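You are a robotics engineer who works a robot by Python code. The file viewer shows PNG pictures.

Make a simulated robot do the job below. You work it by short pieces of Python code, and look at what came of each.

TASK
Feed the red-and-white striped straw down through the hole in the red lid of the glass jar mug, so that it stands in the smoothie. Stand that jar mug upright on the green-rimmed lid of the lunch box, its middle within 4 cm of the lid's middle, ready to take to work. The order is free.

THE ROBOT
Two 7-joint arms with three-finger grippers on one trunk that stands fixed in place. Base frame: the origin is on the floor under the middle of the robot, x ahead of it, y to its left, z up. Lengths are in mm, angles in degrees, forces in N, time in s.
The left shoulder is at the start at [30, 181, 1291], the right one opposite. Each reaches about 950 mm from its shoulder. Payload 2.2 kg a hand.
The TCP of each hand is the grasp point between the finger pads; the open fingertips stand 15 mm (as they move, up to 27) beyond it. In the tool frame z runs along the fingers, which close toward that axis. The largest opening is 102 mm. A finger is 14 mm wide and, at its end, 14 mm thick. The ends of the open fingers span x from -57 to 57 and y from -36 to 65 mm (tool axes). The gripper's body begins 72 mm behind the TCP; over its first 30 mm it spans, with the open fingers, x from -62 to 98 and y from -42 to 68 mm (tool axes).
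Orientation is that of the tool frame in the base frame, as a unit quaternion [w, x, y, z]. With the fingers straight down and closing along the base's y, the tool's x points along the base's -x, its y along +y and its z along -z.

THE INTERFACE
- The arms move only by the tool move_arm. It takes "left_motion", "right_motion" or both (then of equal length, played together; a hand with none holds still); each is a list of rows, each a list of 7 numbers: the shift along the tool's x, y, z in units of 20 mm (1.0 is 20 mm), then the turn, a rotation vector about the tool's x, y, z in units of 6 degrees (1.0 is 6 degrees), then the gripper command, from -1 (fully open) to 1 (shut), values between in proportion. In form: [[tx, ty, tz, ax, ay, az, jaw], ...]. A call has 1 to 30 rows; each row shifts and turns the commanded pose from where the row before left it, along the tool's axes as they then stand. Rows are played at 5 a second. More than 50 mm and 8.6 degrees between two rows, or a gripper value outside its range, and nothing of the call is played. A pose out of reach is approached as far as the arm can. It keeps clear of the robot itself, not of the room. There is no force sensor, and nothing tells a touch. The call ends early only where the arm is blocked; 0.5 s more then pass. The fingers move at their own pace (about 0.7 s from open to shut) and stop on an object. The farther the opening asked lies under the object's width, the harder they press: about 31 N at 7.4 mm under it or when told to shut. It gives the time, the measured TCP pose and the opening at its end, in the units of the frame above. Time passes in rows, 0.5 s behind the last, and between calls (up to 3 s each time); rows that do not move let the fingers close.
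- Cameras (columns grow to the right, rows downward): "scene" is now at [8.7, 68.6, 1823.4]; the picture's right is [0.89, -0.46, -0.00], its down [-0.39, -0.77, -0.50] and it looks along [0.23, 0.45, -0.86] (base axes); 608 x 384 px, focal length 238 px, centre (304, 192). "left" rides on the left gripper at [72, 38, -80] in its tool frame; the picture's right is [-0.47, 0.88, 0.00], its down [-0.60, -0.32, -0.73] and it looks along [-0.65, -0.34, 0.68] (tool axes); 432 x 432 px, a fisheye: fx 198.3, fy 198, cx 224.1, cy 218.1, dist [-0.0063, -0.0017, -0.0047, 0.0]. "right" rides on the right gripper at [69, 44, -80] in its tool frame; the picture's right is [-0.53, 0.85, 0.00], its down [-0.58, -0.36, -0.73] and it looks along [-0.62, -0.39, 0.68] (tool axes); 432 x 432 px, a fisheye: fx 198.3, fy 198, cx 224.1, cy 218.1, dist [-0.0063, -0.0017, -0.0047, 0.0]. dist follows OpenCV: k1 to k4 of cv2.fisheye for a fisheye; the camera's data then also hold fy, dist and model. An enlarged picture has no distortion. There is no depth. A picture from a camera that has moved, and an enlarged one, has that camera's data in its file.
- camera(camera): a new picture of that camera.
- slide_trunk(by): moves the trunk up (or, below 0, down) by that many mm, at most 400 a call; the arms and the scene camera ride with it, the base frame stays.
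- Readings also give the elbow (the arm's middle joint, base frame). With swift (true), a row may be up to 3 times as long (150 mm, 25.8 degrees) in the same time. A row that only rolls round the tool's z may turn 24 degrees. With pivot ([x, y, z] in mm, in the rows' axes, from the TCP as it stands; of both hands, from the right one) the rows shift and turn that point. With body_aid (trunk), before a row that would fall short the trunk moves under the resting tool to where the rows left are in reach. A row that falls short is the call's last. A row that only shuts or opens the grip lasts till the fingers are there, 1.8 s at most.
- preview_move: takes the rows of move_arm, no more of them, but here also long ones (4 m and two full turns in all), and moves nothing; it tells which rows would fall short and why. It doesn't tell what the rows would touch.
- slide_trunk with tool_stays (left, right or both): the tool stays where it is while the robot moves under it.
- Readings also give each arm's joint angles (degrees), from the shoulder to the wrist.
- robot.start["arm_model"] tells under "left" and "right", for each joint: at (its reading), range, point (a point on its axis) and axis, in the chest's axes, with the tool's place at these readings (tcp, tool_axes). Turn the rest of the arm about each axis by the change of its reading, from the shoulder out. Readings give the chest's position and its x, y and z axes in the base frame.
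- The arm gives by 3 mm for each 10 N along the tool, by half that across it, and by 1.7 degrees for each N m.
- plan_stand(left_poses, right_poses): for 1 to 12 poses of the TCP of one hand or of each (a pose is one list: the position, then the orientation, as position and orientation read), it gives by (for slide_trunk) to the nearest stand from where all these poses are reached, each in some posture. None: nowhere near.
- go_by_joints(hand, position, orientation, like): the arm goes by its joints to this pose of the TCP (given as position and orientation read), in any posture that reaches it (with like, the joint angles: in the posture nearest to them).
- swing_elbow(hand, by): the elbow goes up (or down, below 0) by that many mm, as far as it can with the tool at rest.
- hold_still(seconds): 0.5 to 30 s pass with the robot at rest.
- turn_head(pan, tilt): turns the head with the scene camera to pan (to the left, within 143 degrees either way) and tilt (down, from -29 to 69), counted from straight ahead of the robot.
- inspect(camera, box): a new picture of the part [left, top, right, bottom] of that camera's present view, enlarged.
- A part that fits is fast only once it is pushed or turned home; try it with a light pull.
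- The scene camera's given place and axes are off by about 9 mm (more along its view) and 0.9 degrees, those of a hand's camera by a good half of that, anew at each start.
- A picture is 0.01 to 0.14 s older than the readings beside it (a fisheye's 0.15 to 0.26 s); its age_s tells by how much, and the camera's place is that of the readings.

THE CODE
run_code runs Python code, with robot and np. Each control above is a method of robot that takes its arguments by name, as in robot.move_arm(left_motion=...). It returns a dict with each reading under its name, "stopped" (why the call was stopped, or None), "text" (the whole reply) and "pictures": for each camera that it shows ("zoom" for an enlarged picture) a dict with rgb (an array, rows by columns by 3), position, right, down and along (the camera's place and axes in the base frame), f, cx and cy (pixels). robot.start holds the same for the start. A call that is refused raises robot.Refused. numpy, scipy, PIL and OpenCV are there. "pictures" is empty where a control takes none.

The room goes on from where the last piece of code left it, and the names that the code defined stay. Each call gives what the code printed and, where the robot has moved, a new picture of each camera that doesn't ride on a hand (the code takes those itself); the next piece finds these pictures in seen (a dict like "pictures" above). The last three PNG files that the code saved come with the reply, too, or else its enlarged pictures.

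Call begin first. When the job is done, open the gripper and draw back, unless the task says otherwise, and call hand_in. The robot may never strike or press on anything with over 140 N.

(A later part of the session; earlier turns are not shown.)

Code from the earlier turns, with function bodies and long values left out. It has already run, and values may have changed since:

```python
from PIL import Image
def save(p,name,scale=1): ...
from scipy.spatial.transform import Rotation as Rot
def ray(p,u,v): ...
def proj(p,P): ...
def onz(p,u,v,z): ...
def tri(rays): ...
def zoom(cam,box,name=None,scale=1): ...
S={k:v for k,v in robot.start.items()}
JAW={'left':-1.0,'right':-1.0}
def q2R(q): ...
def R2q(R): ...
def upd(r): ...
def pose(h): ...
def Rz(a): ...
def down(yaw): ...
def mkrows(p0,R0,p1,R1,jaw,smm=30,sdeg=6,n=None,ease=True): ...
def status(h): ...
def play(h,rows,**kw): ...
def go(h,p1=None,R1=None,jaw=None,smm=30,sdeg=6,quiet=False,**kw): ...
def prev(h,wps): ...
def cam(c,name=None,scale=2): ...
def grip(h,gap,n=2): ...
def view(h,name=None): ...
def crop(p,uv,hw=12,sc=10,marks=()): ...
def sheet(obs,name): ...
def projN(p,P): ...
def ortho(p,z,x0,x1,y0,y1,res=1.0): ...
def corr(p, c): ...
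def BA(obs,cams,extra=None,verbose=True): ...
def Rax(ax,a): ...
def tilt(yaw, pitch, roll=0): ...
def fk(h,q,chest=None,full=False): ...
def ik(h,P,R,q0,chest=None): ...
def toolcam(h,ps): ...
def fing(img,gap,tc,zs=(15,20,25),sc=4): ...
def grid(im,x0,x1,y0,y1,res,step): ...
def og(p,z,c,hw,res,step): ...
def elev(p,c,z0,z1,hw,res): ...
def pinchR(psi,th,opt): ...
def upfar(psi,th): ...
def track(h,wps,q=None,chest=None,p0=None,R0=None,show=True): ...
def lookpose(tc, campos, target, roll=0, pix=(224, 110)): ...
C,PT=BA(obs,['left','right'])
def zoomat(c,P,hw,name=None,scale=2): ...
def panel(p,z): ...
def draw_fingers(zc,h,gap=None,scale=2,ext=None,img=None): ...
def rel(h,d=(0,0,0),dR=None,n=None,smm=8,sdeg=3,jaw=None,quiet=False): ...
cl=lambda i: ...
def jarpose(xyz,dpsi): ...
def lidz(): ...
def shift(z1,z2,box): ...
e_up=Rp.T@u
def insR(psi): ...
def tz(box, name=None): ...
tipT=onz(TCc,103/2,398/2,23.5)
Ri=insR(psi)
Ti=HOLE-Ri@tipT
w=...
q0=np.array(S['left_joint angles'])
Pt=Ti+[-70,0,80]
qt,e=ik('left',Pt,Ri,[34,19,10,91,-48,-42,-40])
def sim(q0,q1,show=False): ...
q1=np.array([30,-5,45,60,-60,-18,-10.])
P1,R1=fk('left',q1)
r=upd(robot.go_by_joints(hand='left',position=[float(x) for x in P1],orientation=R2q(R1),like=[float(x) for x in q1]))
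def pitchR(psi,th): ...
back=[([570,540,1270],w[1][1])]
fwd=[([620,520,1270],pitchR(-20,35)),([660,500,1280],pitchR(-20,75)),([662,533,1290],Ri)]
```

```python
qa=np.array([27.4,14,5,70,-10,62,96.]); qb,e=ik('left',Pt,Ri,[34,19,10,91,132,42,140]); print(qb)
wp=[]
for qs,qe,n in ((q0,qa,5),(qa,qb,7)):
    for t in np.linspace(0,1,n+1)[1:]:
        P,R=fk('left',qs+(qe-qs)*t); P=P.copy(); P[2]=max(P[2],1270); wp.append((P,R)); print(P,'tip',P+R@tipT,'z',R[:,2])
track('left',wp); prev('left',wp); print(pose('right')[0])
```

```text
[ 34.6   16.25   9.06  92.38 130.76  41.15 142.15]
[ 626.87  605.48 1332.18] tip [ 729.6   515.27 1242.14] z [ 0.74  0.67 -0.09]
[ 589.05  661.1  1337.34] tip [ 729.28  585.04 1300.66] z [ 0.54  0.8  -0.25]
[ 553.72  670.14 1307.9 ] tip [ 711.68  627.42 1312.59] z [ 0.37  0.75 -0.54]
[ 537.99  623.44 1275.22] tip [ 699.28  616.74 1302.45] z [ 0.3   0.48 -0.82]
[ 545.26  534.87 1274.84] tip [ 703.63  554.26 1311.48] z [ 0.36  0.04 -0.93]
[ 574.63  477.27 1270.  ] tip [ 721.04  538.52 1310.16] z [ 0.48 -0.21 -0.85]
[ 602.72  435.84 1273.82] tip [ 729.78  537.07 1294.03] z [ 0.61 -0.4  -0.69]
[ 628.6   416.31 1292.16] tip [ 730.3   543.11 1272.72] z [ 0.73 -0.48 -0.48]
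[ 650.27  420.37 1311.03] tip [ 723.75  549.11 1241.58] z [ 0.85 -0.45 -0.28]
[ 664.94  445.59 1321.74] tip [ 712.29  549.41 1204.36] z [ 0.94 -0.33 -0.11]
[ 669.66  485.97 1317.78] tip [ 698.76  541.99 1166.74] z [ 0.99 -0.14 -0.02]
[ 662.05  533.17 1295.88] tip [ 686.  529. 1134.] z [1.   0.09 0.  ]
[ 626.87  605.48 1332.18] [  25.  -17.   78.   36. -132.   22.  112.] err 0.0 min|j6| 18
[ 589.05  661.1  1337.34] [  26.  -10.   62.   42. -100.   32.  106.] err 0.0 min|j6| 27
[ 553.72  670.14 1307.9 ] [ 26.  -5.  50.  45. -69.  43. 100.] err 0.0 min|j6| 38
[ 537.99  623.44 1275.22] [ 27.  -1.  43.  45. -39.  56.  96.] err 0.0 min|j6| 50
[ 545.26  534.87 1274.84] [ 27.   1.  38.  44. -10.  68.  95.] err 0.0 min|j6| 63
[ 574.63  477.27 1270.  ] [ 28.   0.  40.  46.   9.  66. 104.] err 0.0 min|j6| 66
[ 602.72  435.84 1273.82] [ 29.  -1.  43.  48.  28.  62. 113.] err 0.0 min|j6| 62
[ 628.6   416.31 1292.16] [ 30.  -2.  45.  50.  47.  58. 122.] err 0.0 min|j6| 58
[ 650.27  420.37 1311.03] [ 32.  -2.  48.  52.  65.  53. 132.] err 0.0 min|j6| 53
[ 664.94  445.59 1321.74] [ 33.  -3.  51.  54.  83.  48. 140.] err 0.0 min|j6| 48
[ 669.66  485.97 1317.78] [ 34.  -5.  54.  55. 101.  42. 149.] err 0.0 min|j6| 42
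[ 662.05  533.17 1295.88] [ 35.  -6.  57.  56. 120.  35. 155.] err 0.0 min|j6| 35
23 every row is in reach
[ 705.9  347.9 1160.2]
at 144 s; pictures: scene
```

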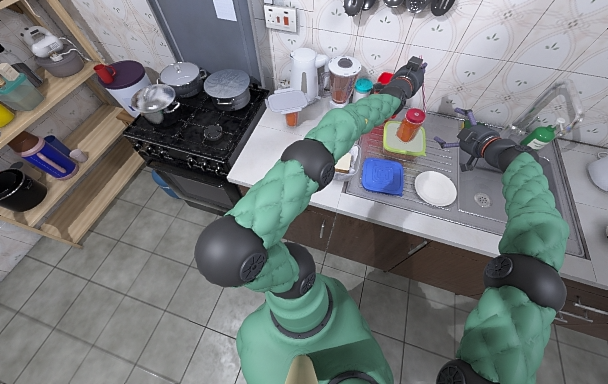

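```python
PRo,RRo=pose('right')
go('right',PRo+[0,-110,-30],RRo,smm=25)
def playw(h,wp,smm=22,sdeg=5):
    for P,R in wp:
        p0,R0=pose(h)
        r=play(h,mkrows(p0,R0,P,R,JAW[h],smm,sdeg))
        p1,R1=pose(h); ea=np.degrees(Rot.from_matrix(R1@R.T).magnitude()); ep=np.linalg.norm(p1-P)
        print(p1,S[h+'_joint angles'],'err %.1f mm %.1f deg'%(ep,ea),S[h+'_finger_gap'])
        if ep>12 or ea>4 or r['stopped']: print(r['text']); return False
    return True
ok=playw('left',wp)
upd(robot.hold_still(seconds=0.5)); status('left')
pl=view('left','l.png')
```

```text
right p [ 706.7  238.8 1132. ] x [ 0.42 -0.48 -0.77] z [ 0.25  0.88 -0.41] gap 99.6 j [-19.2, 54.5, 22.4, 46.9, 60.9, 40.2, -133.8] elb [356.1, -117.0, 1344.4] t 146.1
[ 627.8  606.3 1331.9] [25.3, -18.8, 79.1, 35.7, -131.9, 21.8, 111.3] err 1.3 mm 0.2 deg 11.3
[ 588.1  660.7 1336.4] [25.6, -12.1, 63.8, 41.7, -100.2, 32.4, 105.9] err 1.4 mm 0.3 deg 11.3
[ 555.   670.6 1309.3] [26.1, -6.1, 50.9, 44.9, -68.2, 43.4, 100.1] err 2.0 mm 0.2 deg 11.3
[ 538.   623.5 1276.6] [26.7, -2.4, 42.5, 46.0, -38.4, 55.8, 96.4] err 1.4 mm 0.2 deg 11.3
[ 546.1  533.8 1273.5] [27.1, 0.0, 37.0, 46.3, -9.9, 67.7, 95.6] err 1.9 mm 0.3 deg 11.3
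[ 571.8  476.8 1268.3] [28.3, -1.2, 39.2, 49.1, 9.6, 64.5, 103.6] err 3.3 mm 0.5 deg 10.9
[ 602.3  436.9 1274.6] [29.4, -0.7, 40.5, 50.9, 28.1, 61.8, 113.0] err 1.4 mm 0.2 deg 10.9
[ 630.7  417.1 1292.5] [30.2, -1.0, 42.4, 53.2, 46.7, 57.3, 122.0] err 2.3 mm 0.2 deg 10.9
[ 649.9  419.8 1312.4] [31.4, -2.3, 44.7, 56.1, 65.6, 52.8, 130.2] err 1.5 mm 0.3 deg 11.2
[ 665.4  445.1 1320.5] [32.4, -3.1, 47.1, 58.6, 84.6, 47.2, 138.1] err 1.4 mm 0.3 deg 11.2
[ 668.5  485.7 1318. ] [33.7, -4.6, 51.7, 58.3, 102.2, 42.3, 146.8] err 1.2 mm 0.4 deg 11.2
[ 661.6  534.2 1297.7] [34.5, -6.0, 54.6, 60.0, 122.3, 35.5, 153.2] err 2.1 mm 0.4 deg 10.7
left p [ 661.4  534.  1297.2] x [-0.08  0.86 -0.5 ] z [ 1.   0.1 -0. ] gap 10.7 j [34.5, -6.0, 54.7, 60.1, 122.4, 35.5, 153.1] elb [148.2, 353.0, 1437.2] t 170.8
at 171 s; pictures: scene, l.png
```

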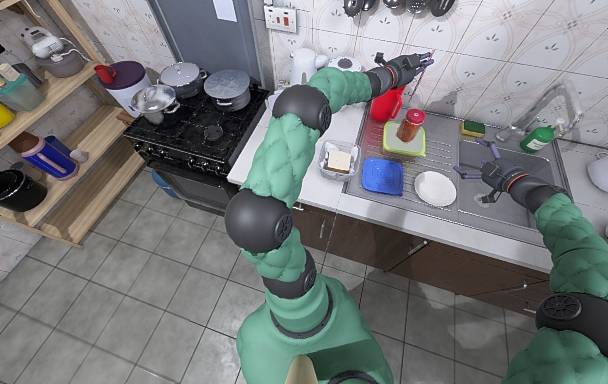

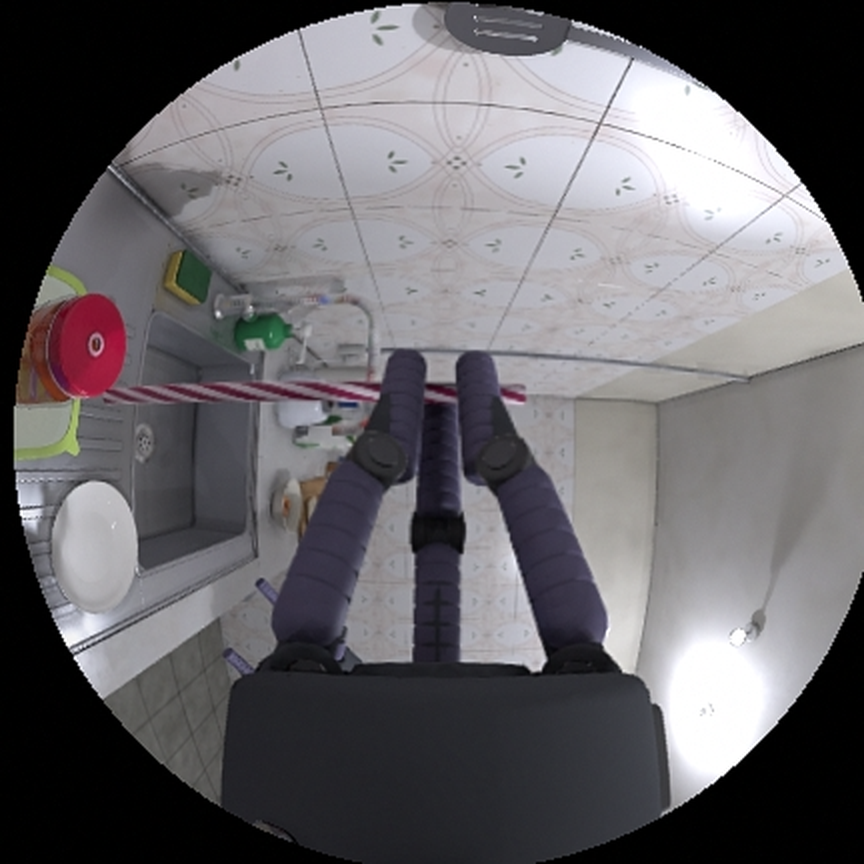

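```python
prev('left',[(Ti+[0,0,25],Ri),(Ti+[0,0,-120],Ri)])
go('right',PRo,RRo,smm=25)
go('left',Ti+[0,0,25],Ri,smm=15); upd(robot.hold_still(seconds=1))
ZR=zoomat('right',[756,528,1075],36); Image.fromarray(ZR['rgb'][::-1,::-1].astype(np.uint8)).resize((864,864),Image.LANCZOS).save('r.png')
ZL=zoomat('left',[756,528,1070],36,'z.png'); print(ZL['f'],ZL['cx'],ZL['cy'])
pl=view('left','l.png')
```

```text
2 every row is in reach
right p [ 705.6  346.3 1157.3] x [ 0.41 -0.48 -0.77] z [ 0.25  0.87 -0.41] gap 99.6 j [-27.9, 70.0, 10.9, 34.6, 51.4, 38.3, -115.8] elb [354.3, -39.9, 1310.4] t 172.8
left p [ 733.3  534.3 1239.3] x [-0.08  0.86 -0.5 ] z [ 1.    0.08 -0.01] gap 10.7 j [32.1, 9.9, 53.0, 46.7, 125.0, 34.3, 150.6] elb [213.6, 371.0, 1381.0] t 174.9
187.3 401.6 401.6
at 176 s; pictures: scene, r.png, z.png, l.png
```

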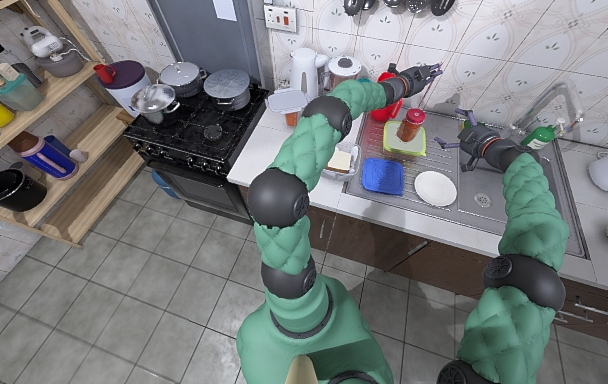

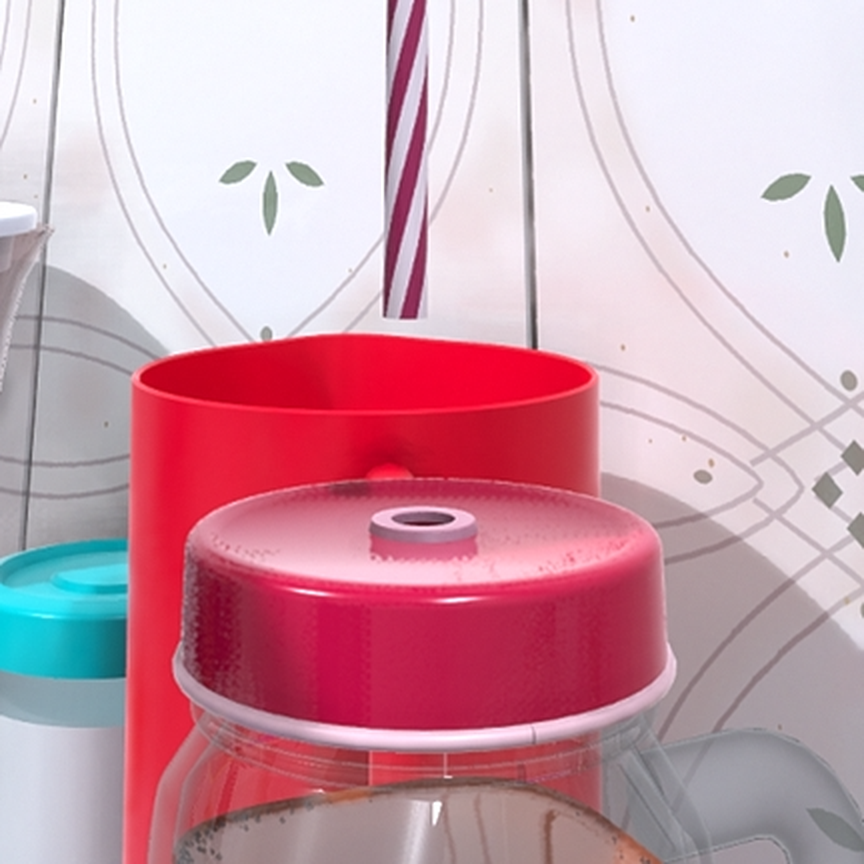

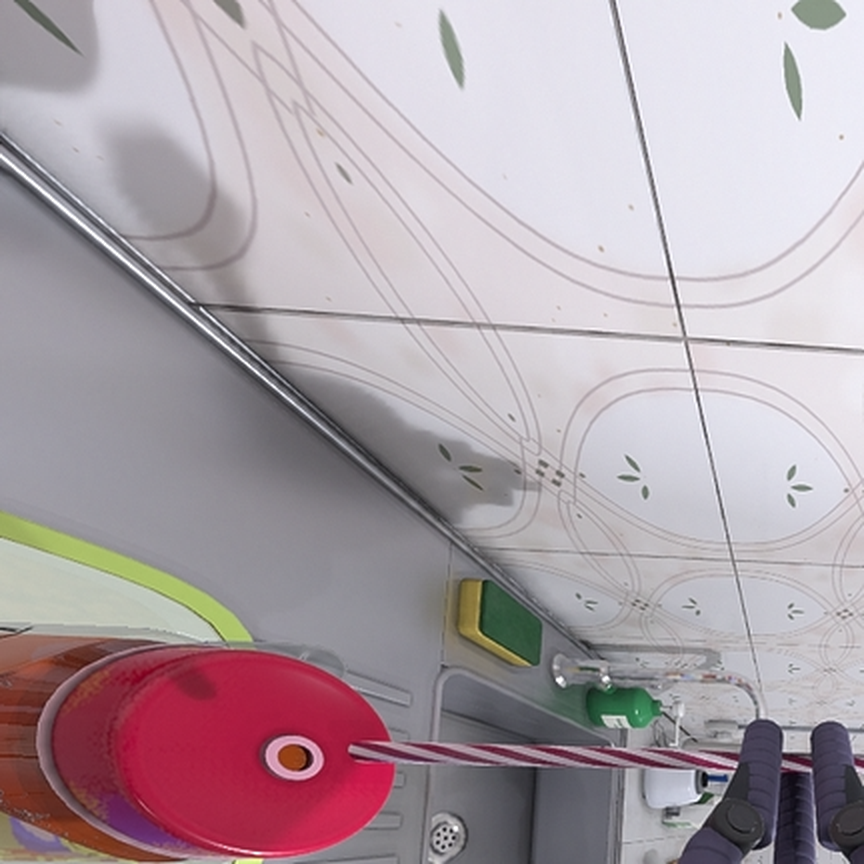

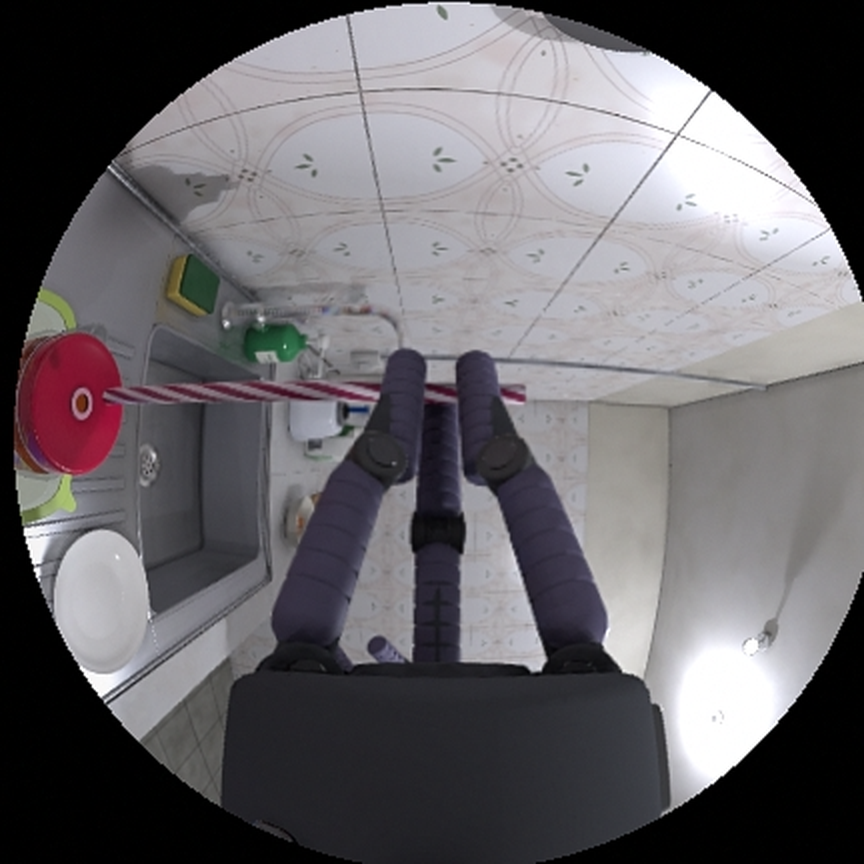

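```python
boxL=[32,182,68,218]
z=zoom('left',boxL,'z.png',2); ZL=corr(z,C['left']); print(z['f'],z['cx'],z['cy'])
ZR2=zoomat('right',[756,528,1150],75); Image.fromarray(ZR2['rgb'][::-1,::-1].astype(np.uint8)).resize((864,864),Image.LANCZOS).save('r.png')
```

```text
843.8 1286.3 337.1
at 176 s; pictures: z.png, r.png
```

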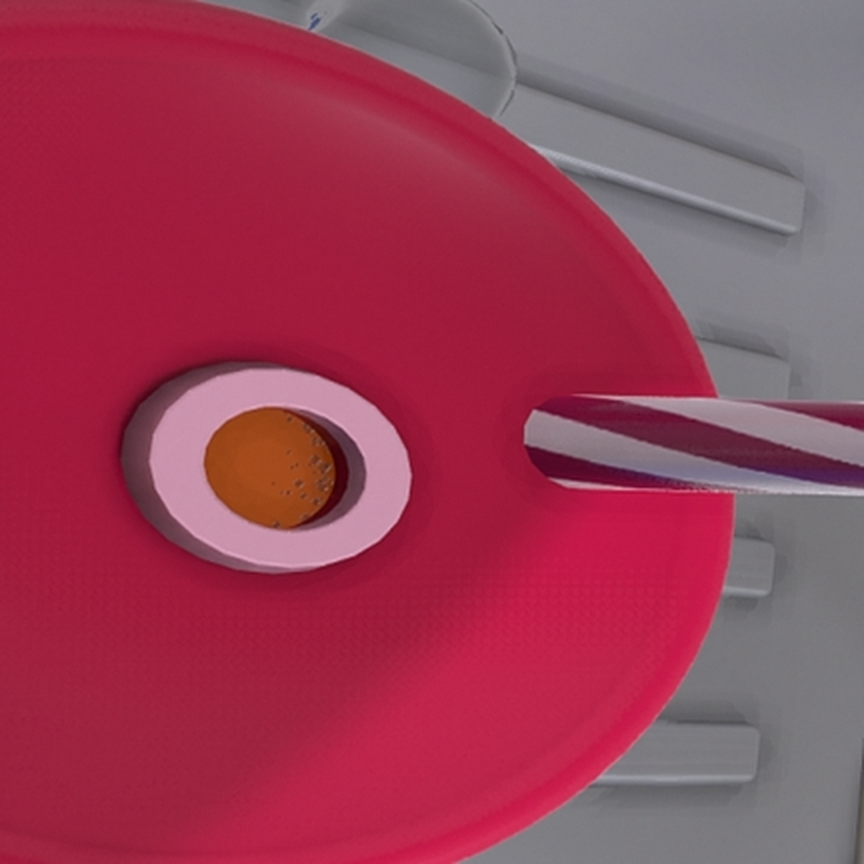

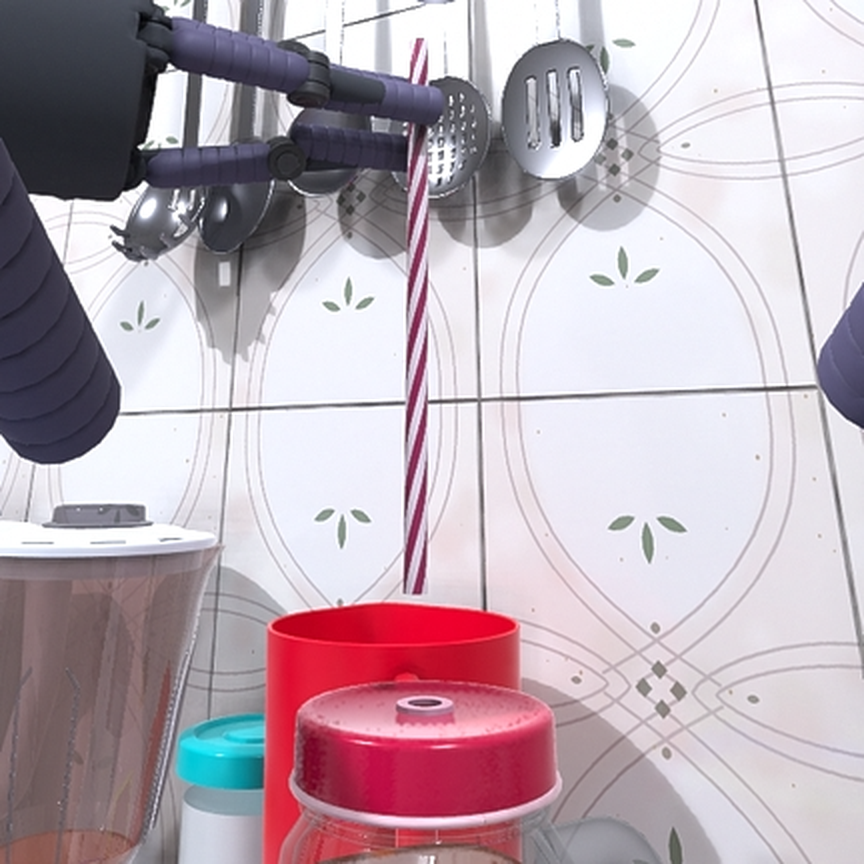

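```python
fl=lambda u,v:((864-u)/2,(864-v)/2)
tip=tri([ray(ZL,580/2,442/2),ray(ZR,*fl(405,317))]); hole=tri([ray(ZL,285/2,468/2),ray(ZR,*fl(423,518))])
top=tri([ray(corr(pl,C['left']),526/2,394/2),ray(ZR2,*fl(420,40))])
print(tip,hole,top); d=top[0]-tip[0]; print('len',np.linalg.norm(d),'lean deg',np.degrees(d[:2]/d[2]),'tip-hole',tip[0]-hole[0])
P,R=pose('left'); print('tool up',np.degrees((R@e_up)[:2]),'tip tool',R.T@(tip[0]-P),'top tool',R.T@(top[0]-P))
for z,P_,w_ in ((ZR,tip[0],43/2),(ZR,hole[0],62/2),(ZL,tip[0],96/2),(ZL,hole[0],123/2)):
    print(w_*((P_-z['position'])@z['along'])/z['f'])
```

```text
(array([ 752.96,  531.64, 1082.99]), [0.49549263587084075, 0.4954926358709967]) (array([ 754.25,  527.24, 1056.  ]), [0.20358574056079706, 0.20358574056070103]) (array([ 755.24,  533.57, 1269.64]), [1.2419969285454084, 1.2419969285450845])
len 186.6788216158547 lean deg [0.7  0.59] tip-hole [-1.29  4.4  26.99]
tool up [0.29 0.02] tip tool [  74.28 -137.14   20.26] top tool [-17.53  25.39  21.75]
6.961287127763479
9.514778816444018
7.648109092206615
10.01762798975274
at 176 s; pictures: none, as the robot has not moved
```

```python
rel('left',[1.3,-4.4,-21],smm=6); upd(robot.hold_still(seconds=1))
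uv=proj(corr(cam('right'),C['right']),[754.3,527.2,1062]); boxR=[round(uv[0])-18,round(uv[1])-18,round(uv[0])+18,round(uv[1])+18]
def look2():
    ZL=corr(zoom('left',boxL),C['left']); ZR=corr(zoom('right',boxR),C['right'])
    im=np.hstack([ZL['rgb'],ZR['rgb'][::-1,::-1]]).astype(np.uint8)
    Image.fromarray(im).resize((1728,864),Image.LANCZOS).save('two.png')
    return ZL,ZR
boxL=[36,182,72,218]
ZL,ZR=look2()
```

```text
left p [ 734.   528.7 1219.8] x [-0.08  0.86 -0.5 ] z [ 1.    0.08 -0.01] gap 10.7 j [32.2, 10.9, 54.6, 46.0, 127.2, 35.5, 147.9] elb [219.3, 366.8, 1370.3] t 177.5
at 178 s; pictures: scene, two.png
```

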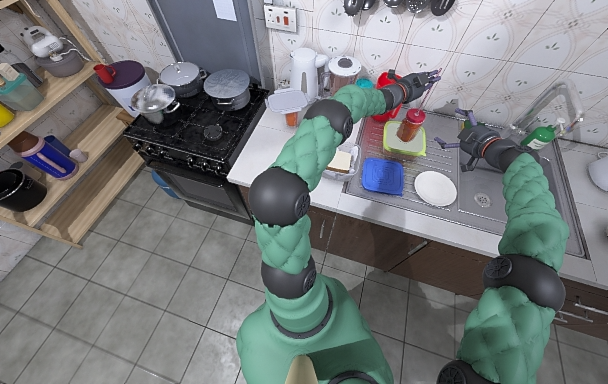

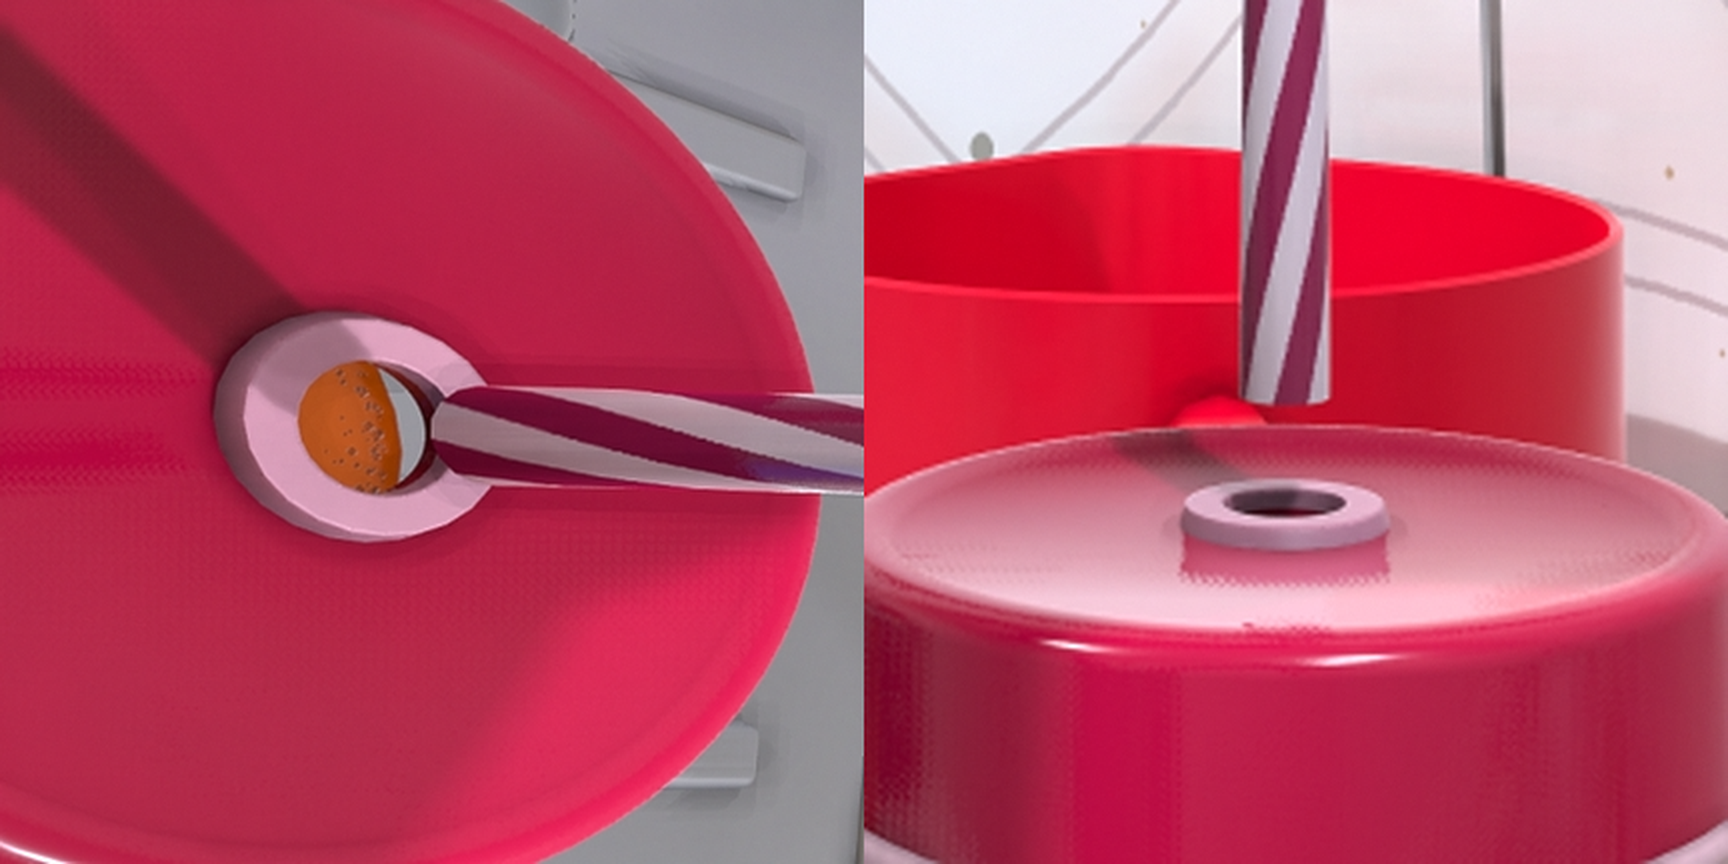

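```python
fr=lambda u,v:((1728-u)/2,(864-v)/2)
def err(tl,hl,tr,hr):
    t=tri([ray(ZL,tl[0]/2,tl[1]/2),ray(ZR,*fr(*tr))]); h=tri([ray(ZL,hl[0]/2,hl[1]/2),ray(ZR,*fr(*hr))]); print(t,h,t[0]-h[0]); return t[0]-h[0]
e=err((490,435),(369,427),(1285,399),(1286,502))
rel('left',[-e[0],-e[1],-(e[2]-2.5)],smm=3); upd(robot.hold_still(seconds=1))
ZL,ZR=look2()
```

```text
(array([ 754.5 ,  527.33, 1063.02]), [0.33726033359605784, 0.3372603335962489]) (array([ 754.35,  528.03, 1055.59]), [0.13195673640296135, 0.1319567364032483]) [ 0.14 -0.7   7.43]
left p [ 733.3  528.3 1213.3] x [-0.08  0.86 -0.5 ] z [ 1.    0.08 -0.01] gap 10.7 j [32.3, 11.4, 54.9, 45.8, 127.6, 35.9, 147.3] elb [218.6, 369.3, 1364.2] t 179.2
at 180 s; pictures: scene, two.png
```

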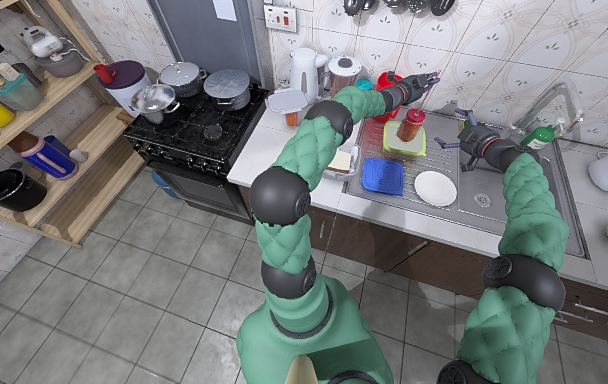

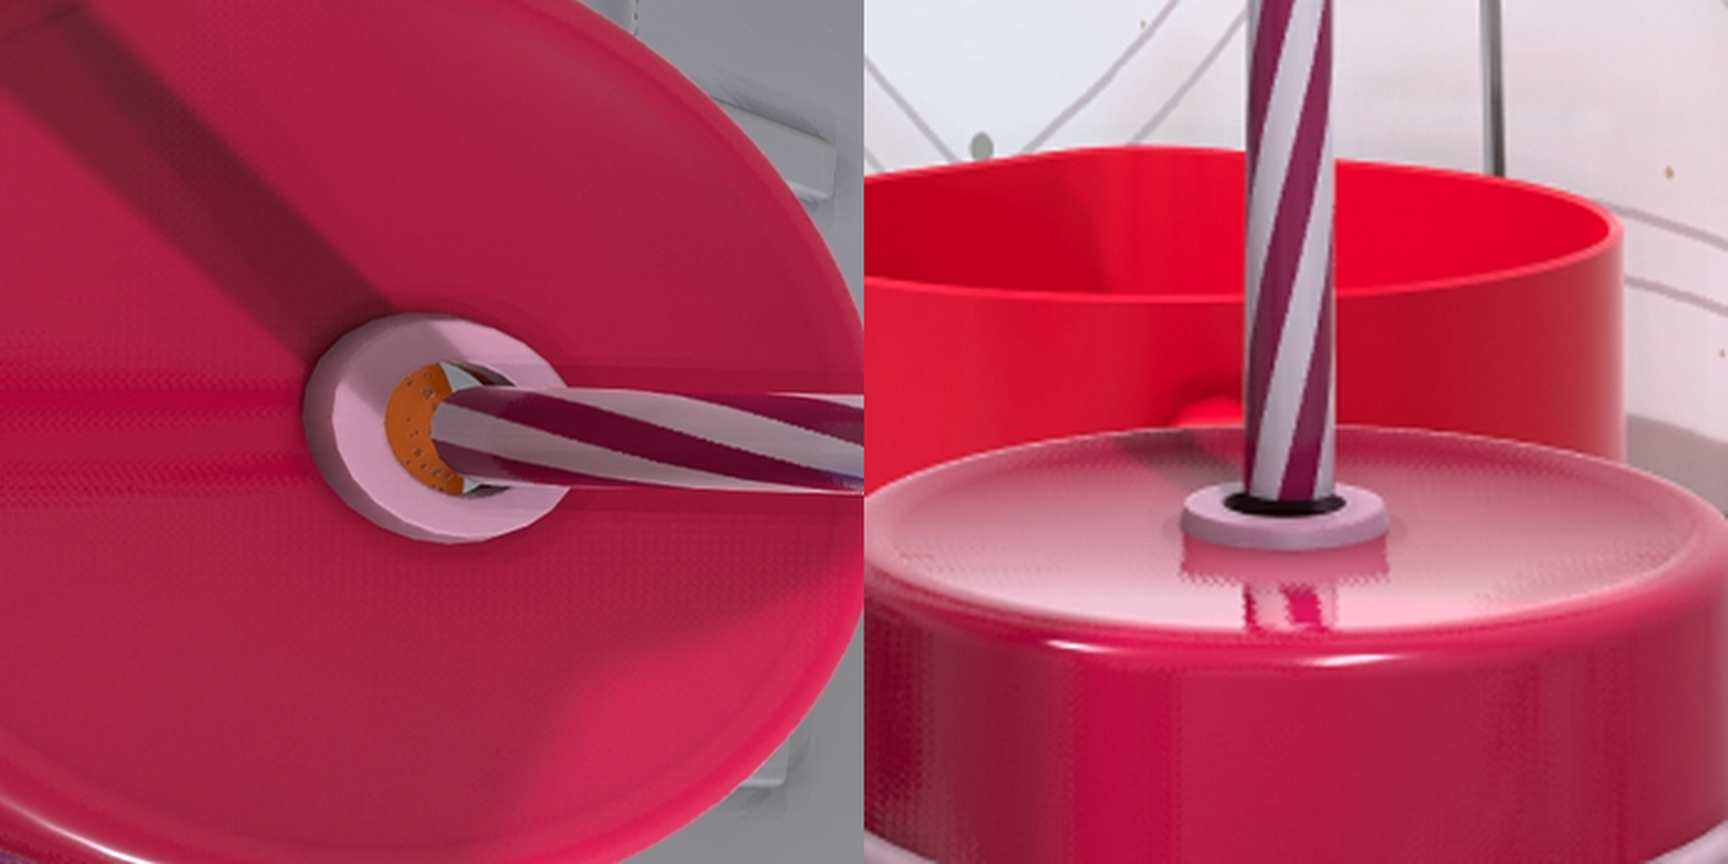

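```python
e=err((490,435),(457,428),(1290,494),(1286,502))
rel('left',[-e[0]*0.8,-e[1]*0.8,0])
rel('left',[0,0,-10],smm=2.5); upd(robot.hold_still(seconds=0.5))
def look3():
    global boxL
    uv=proj(corr(cam('left'),C['left']),[754.3,527.8,1058]); boxL=[round(uv[0])-18,round(uv[1])-18,round(uv[0])+18,round(uv[1])+18]
    return look2()
ZL,ZR=look3()
```

```text
(array([ 754.51,  526.14, 1056.77]), [0.34585044101100587, 0.3458504410107159]) (array([ 754.17,  527.1 , 1055.84]), [0.009300794779872537, 0.0093007947800286]) [ 0.34 -0.96  0.92]
left p [ 733.6  529.  1211.6] x [-0.08  0.86 -0.5 ] z [ 1.    0.08 -0.01] gap 10.7 j [32.4, 11.5, 54.7, 45.7, 127.4, 36.0, 147.4] elb [216.2, 370.9, 1369.6] t 180.7
left p [ 734.4  528.8 1202.7] x [-0.08  0.86 -0.5 ] z [ 1.    0.08 -0.01] gap 10.7 j [32.6, 12.3, 55.1, 45.4, 128.0, 36.6, 146.6] elb [220.3, 371.6, 1362.0] t 182.1
at 183 s; pictures: scene, two.png
```

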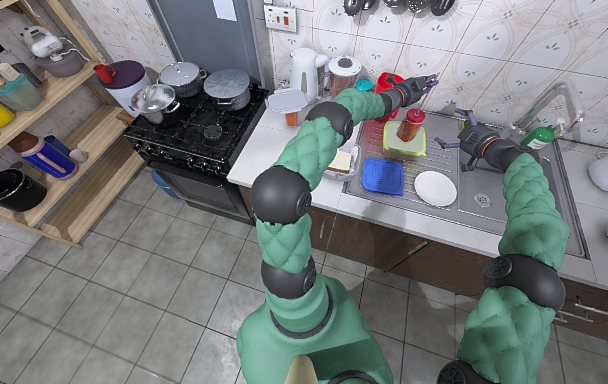

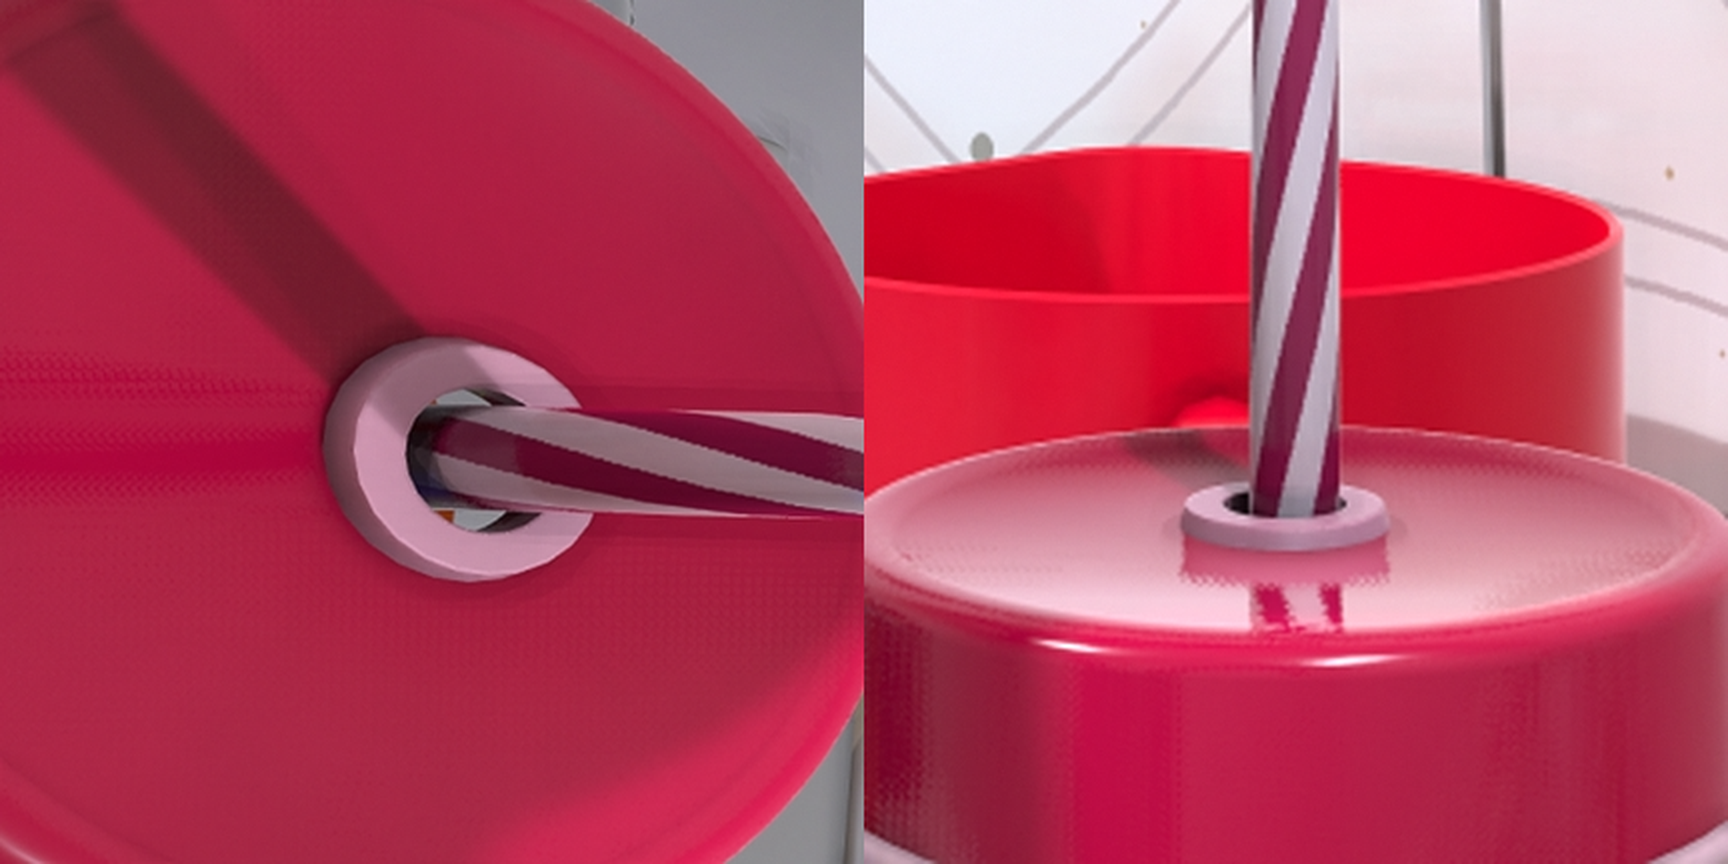

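```python
rel('left',[-0.7,0.4,-2])
rel('left',[-0.4,-0.2,-33],smm=4); upd(robot.hold_still(seconds=0.5))
ZL,ZR=look3(); pl=view('left','l.png')
```

```text
left p [ 735.1  529.6 1201.2] x [-0.08  0.86 -0.5 ] z [ 1.    0.08 -0.01] gap 10.7 j [32.8, 12.6, 55.1, 45.2, 128.0, 36.8, 146.6] elb [221.1, 371.9, 1363.7] t 183.3
left p [ 732.6  529.3 1170.2] x [-0.08  0.86 -0.5 ] z [ 1.    0.08 -0.01] gap 10.7 j [33.7, 15.2, 56.2, 44.2, 129.6, 39.2, 144.1] elb [229.9, 375.2, 1344.0] t 185.8
at 186 s; pictures: scene, two.png, l.png
```

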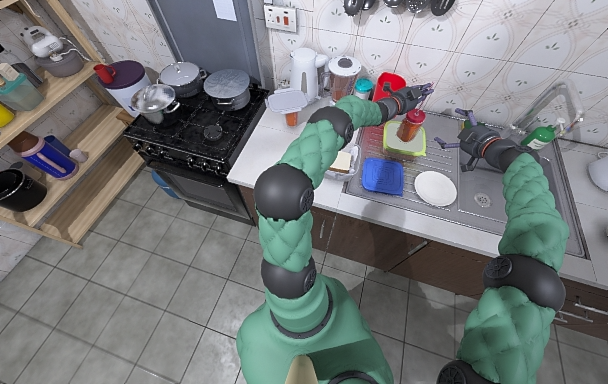

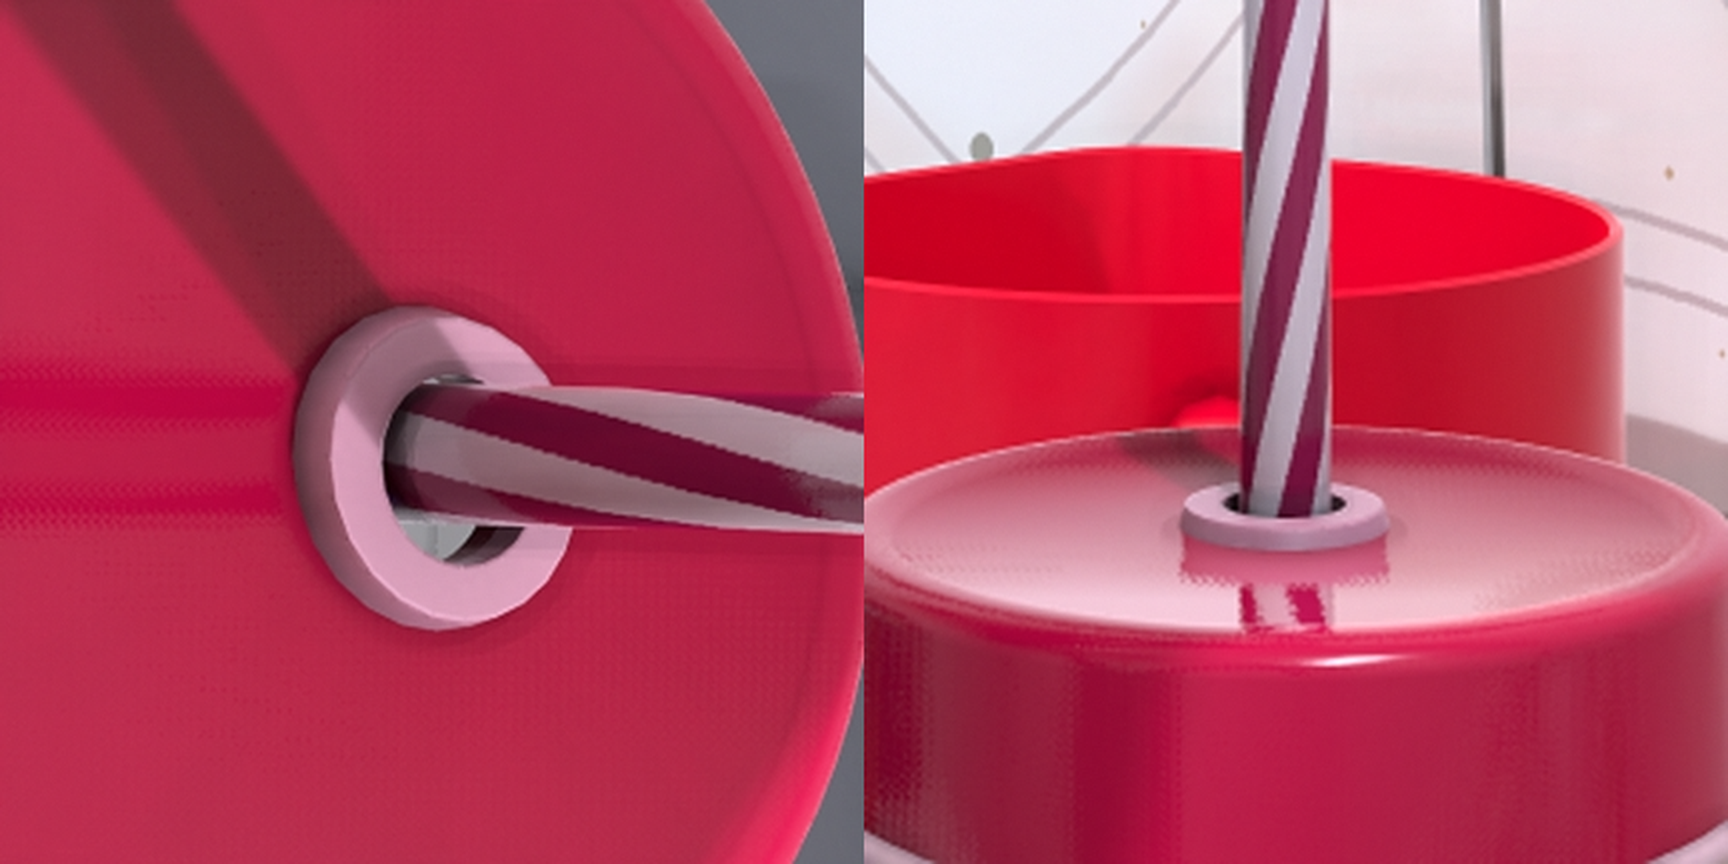

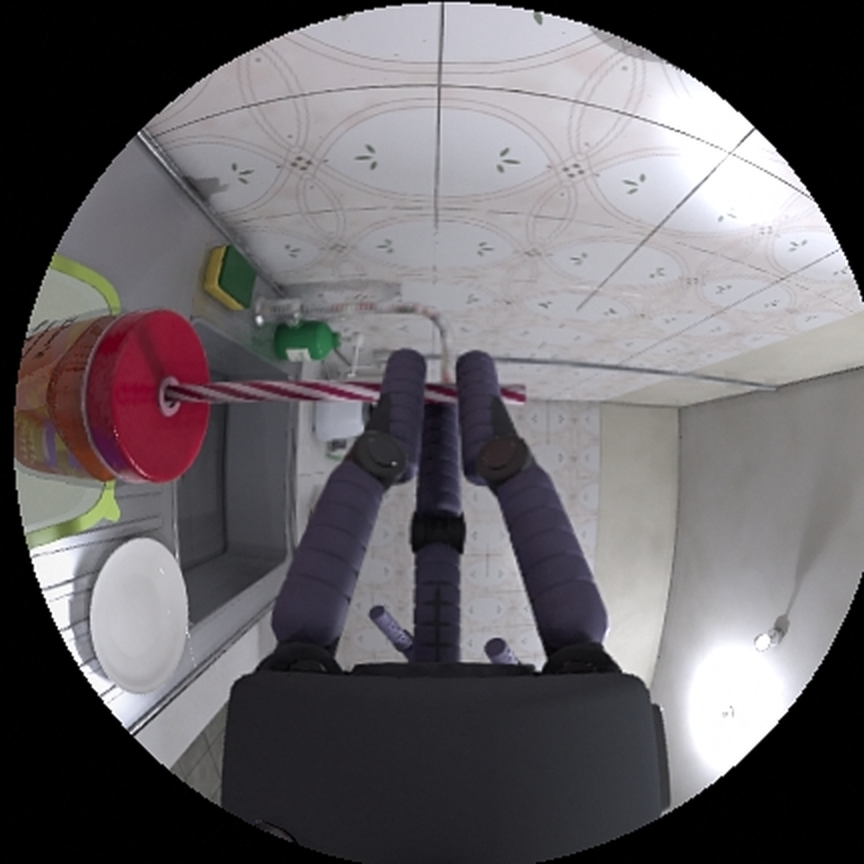

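```python
rel('left',[-0.6,-1.4,-35],smm=4); upd(robot.hold_still(seconds=0.5))
ZL,ZR=look3()
zz=zoomat('right',[756,528,1040],80); Image.fromarray(zz['rgb'][::-1,::-1].astype(np.uint8)).resize((864,864),Image.LANCZOS).save('r.png')
```

```text
left p [ 732.6  527.7 1132.1] x [-0.08  0.86 -0.5 ] z [ 1.    0.08 -0.01] gap 10.7 j [34.7, 18.5, 57.2, 42.8, 131.2, 41.8, 141.4] elb [233.3, 379.4, 1328.9] t 188.7
at 189 s; pictures: scene, two.png, r.png
```

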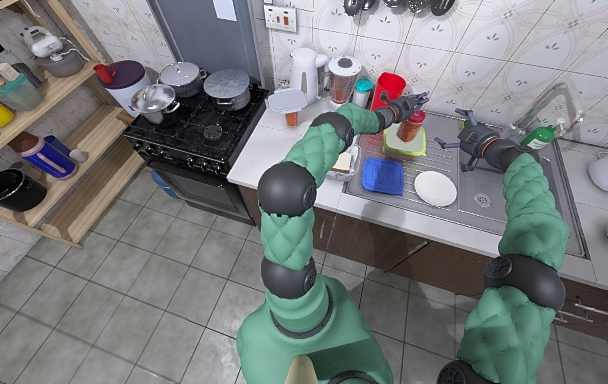

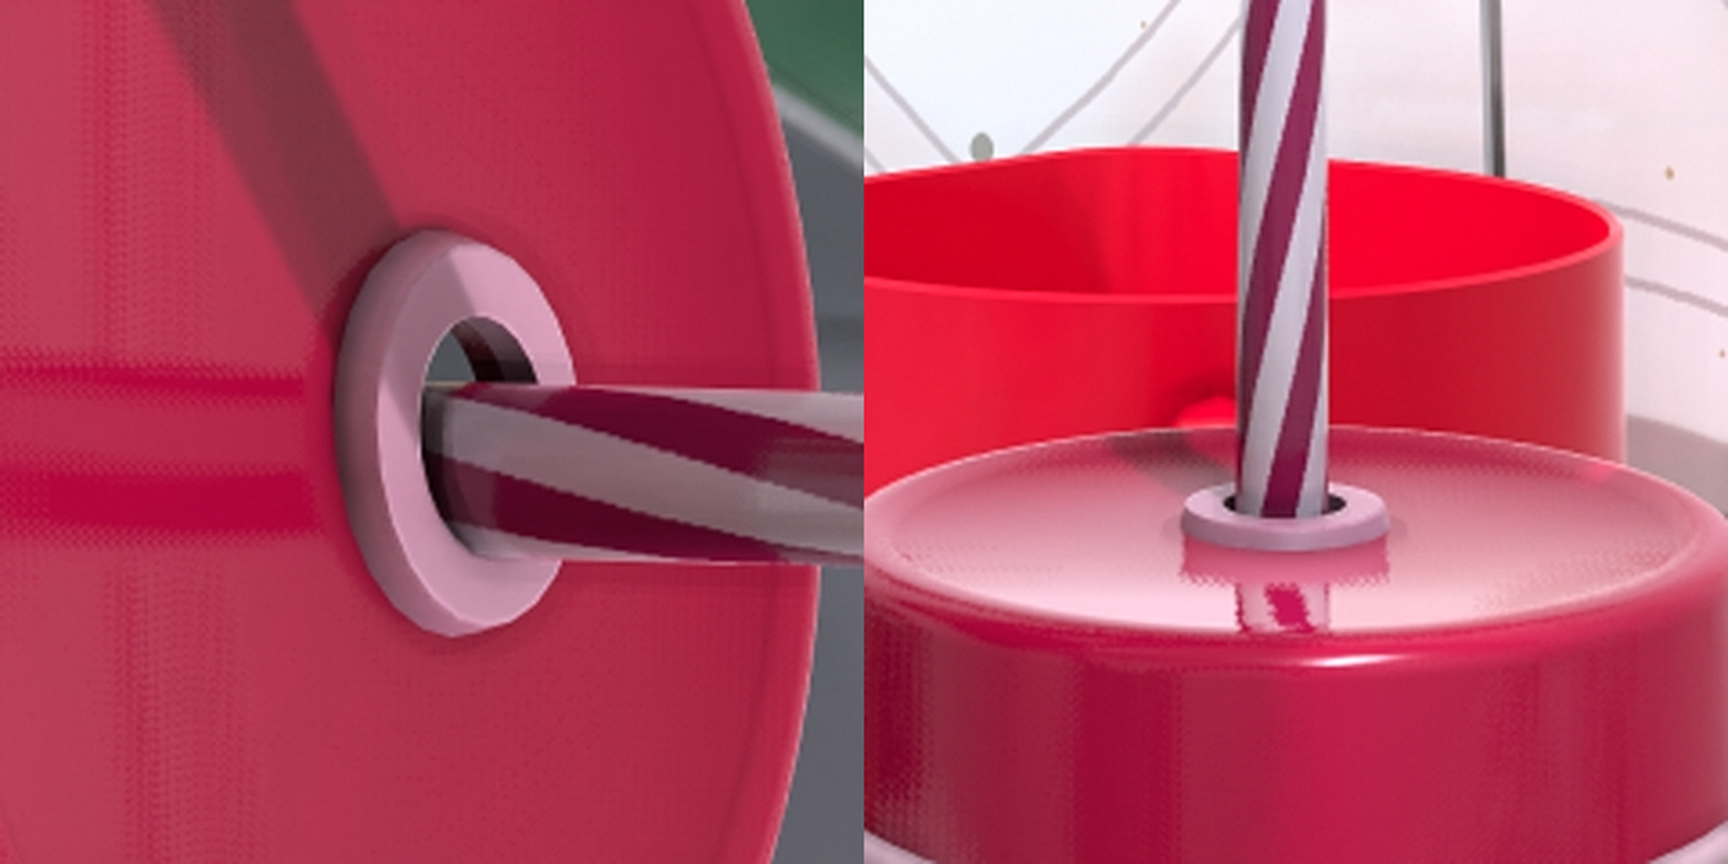

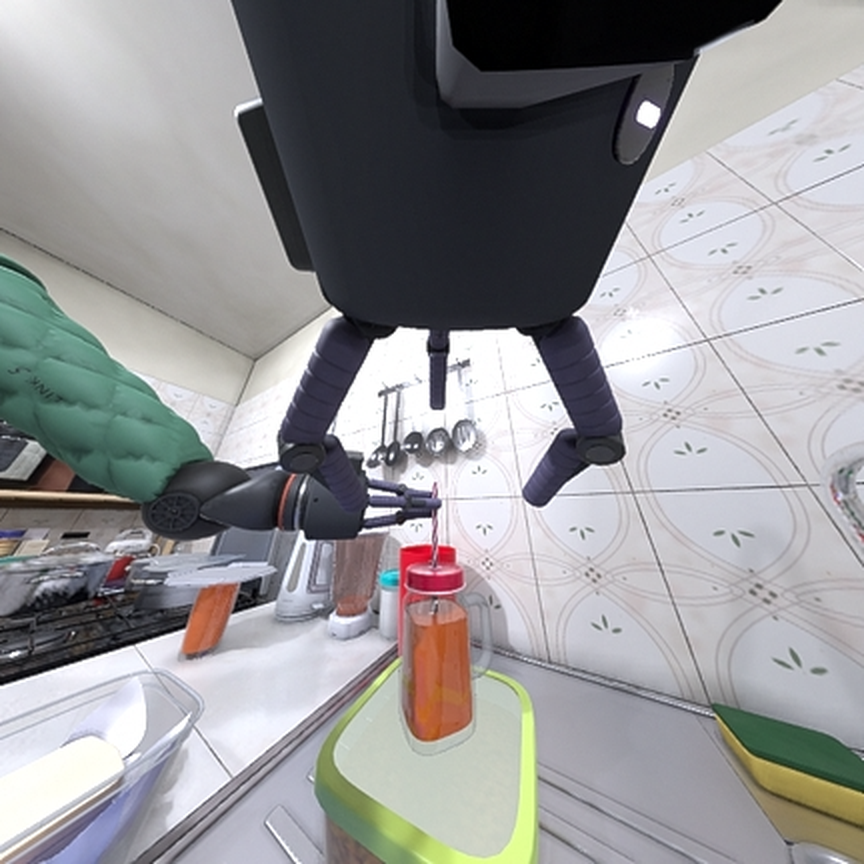

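```python
rel('left',[0.6,1.0,-3])
rel('left',[-0.1,0.1,-31],smm=4); upd(robot.hold_still(seconds=0.5))
ZL,ZR=look3()
zz=zoomat('right',[756,528,1055],55); Image.fromarray(zz['rgb'][::-1,::-1].astype(np.uint8)).resize((864,864),Image.LANCZOS).save('r.png')
```

```text
left p [ 732.2  529.  1130.1] x [-0.08  0.86 -0.5 ] z [ 1.    0.08 -0.01] gap 10.7 j [34.9, 19.1, 57.0, 42.6, 131.0, 42.0, 141.4] elb [236.8, 382.0, 1326.0] t 189.8
left p [ 733.2  528.9 1100.4] x [-0.08  0.86 -0.5 ] z [ 1.    0.08 -0.01] gap 10.7 j [35.6, 22.6, 57.1, 41.1, 131.9, 43.8, 139.7] elb [241.4, 382.3, 1303.4] t 192.1
at 193 s; pictures: scene, two.png, r.png
```

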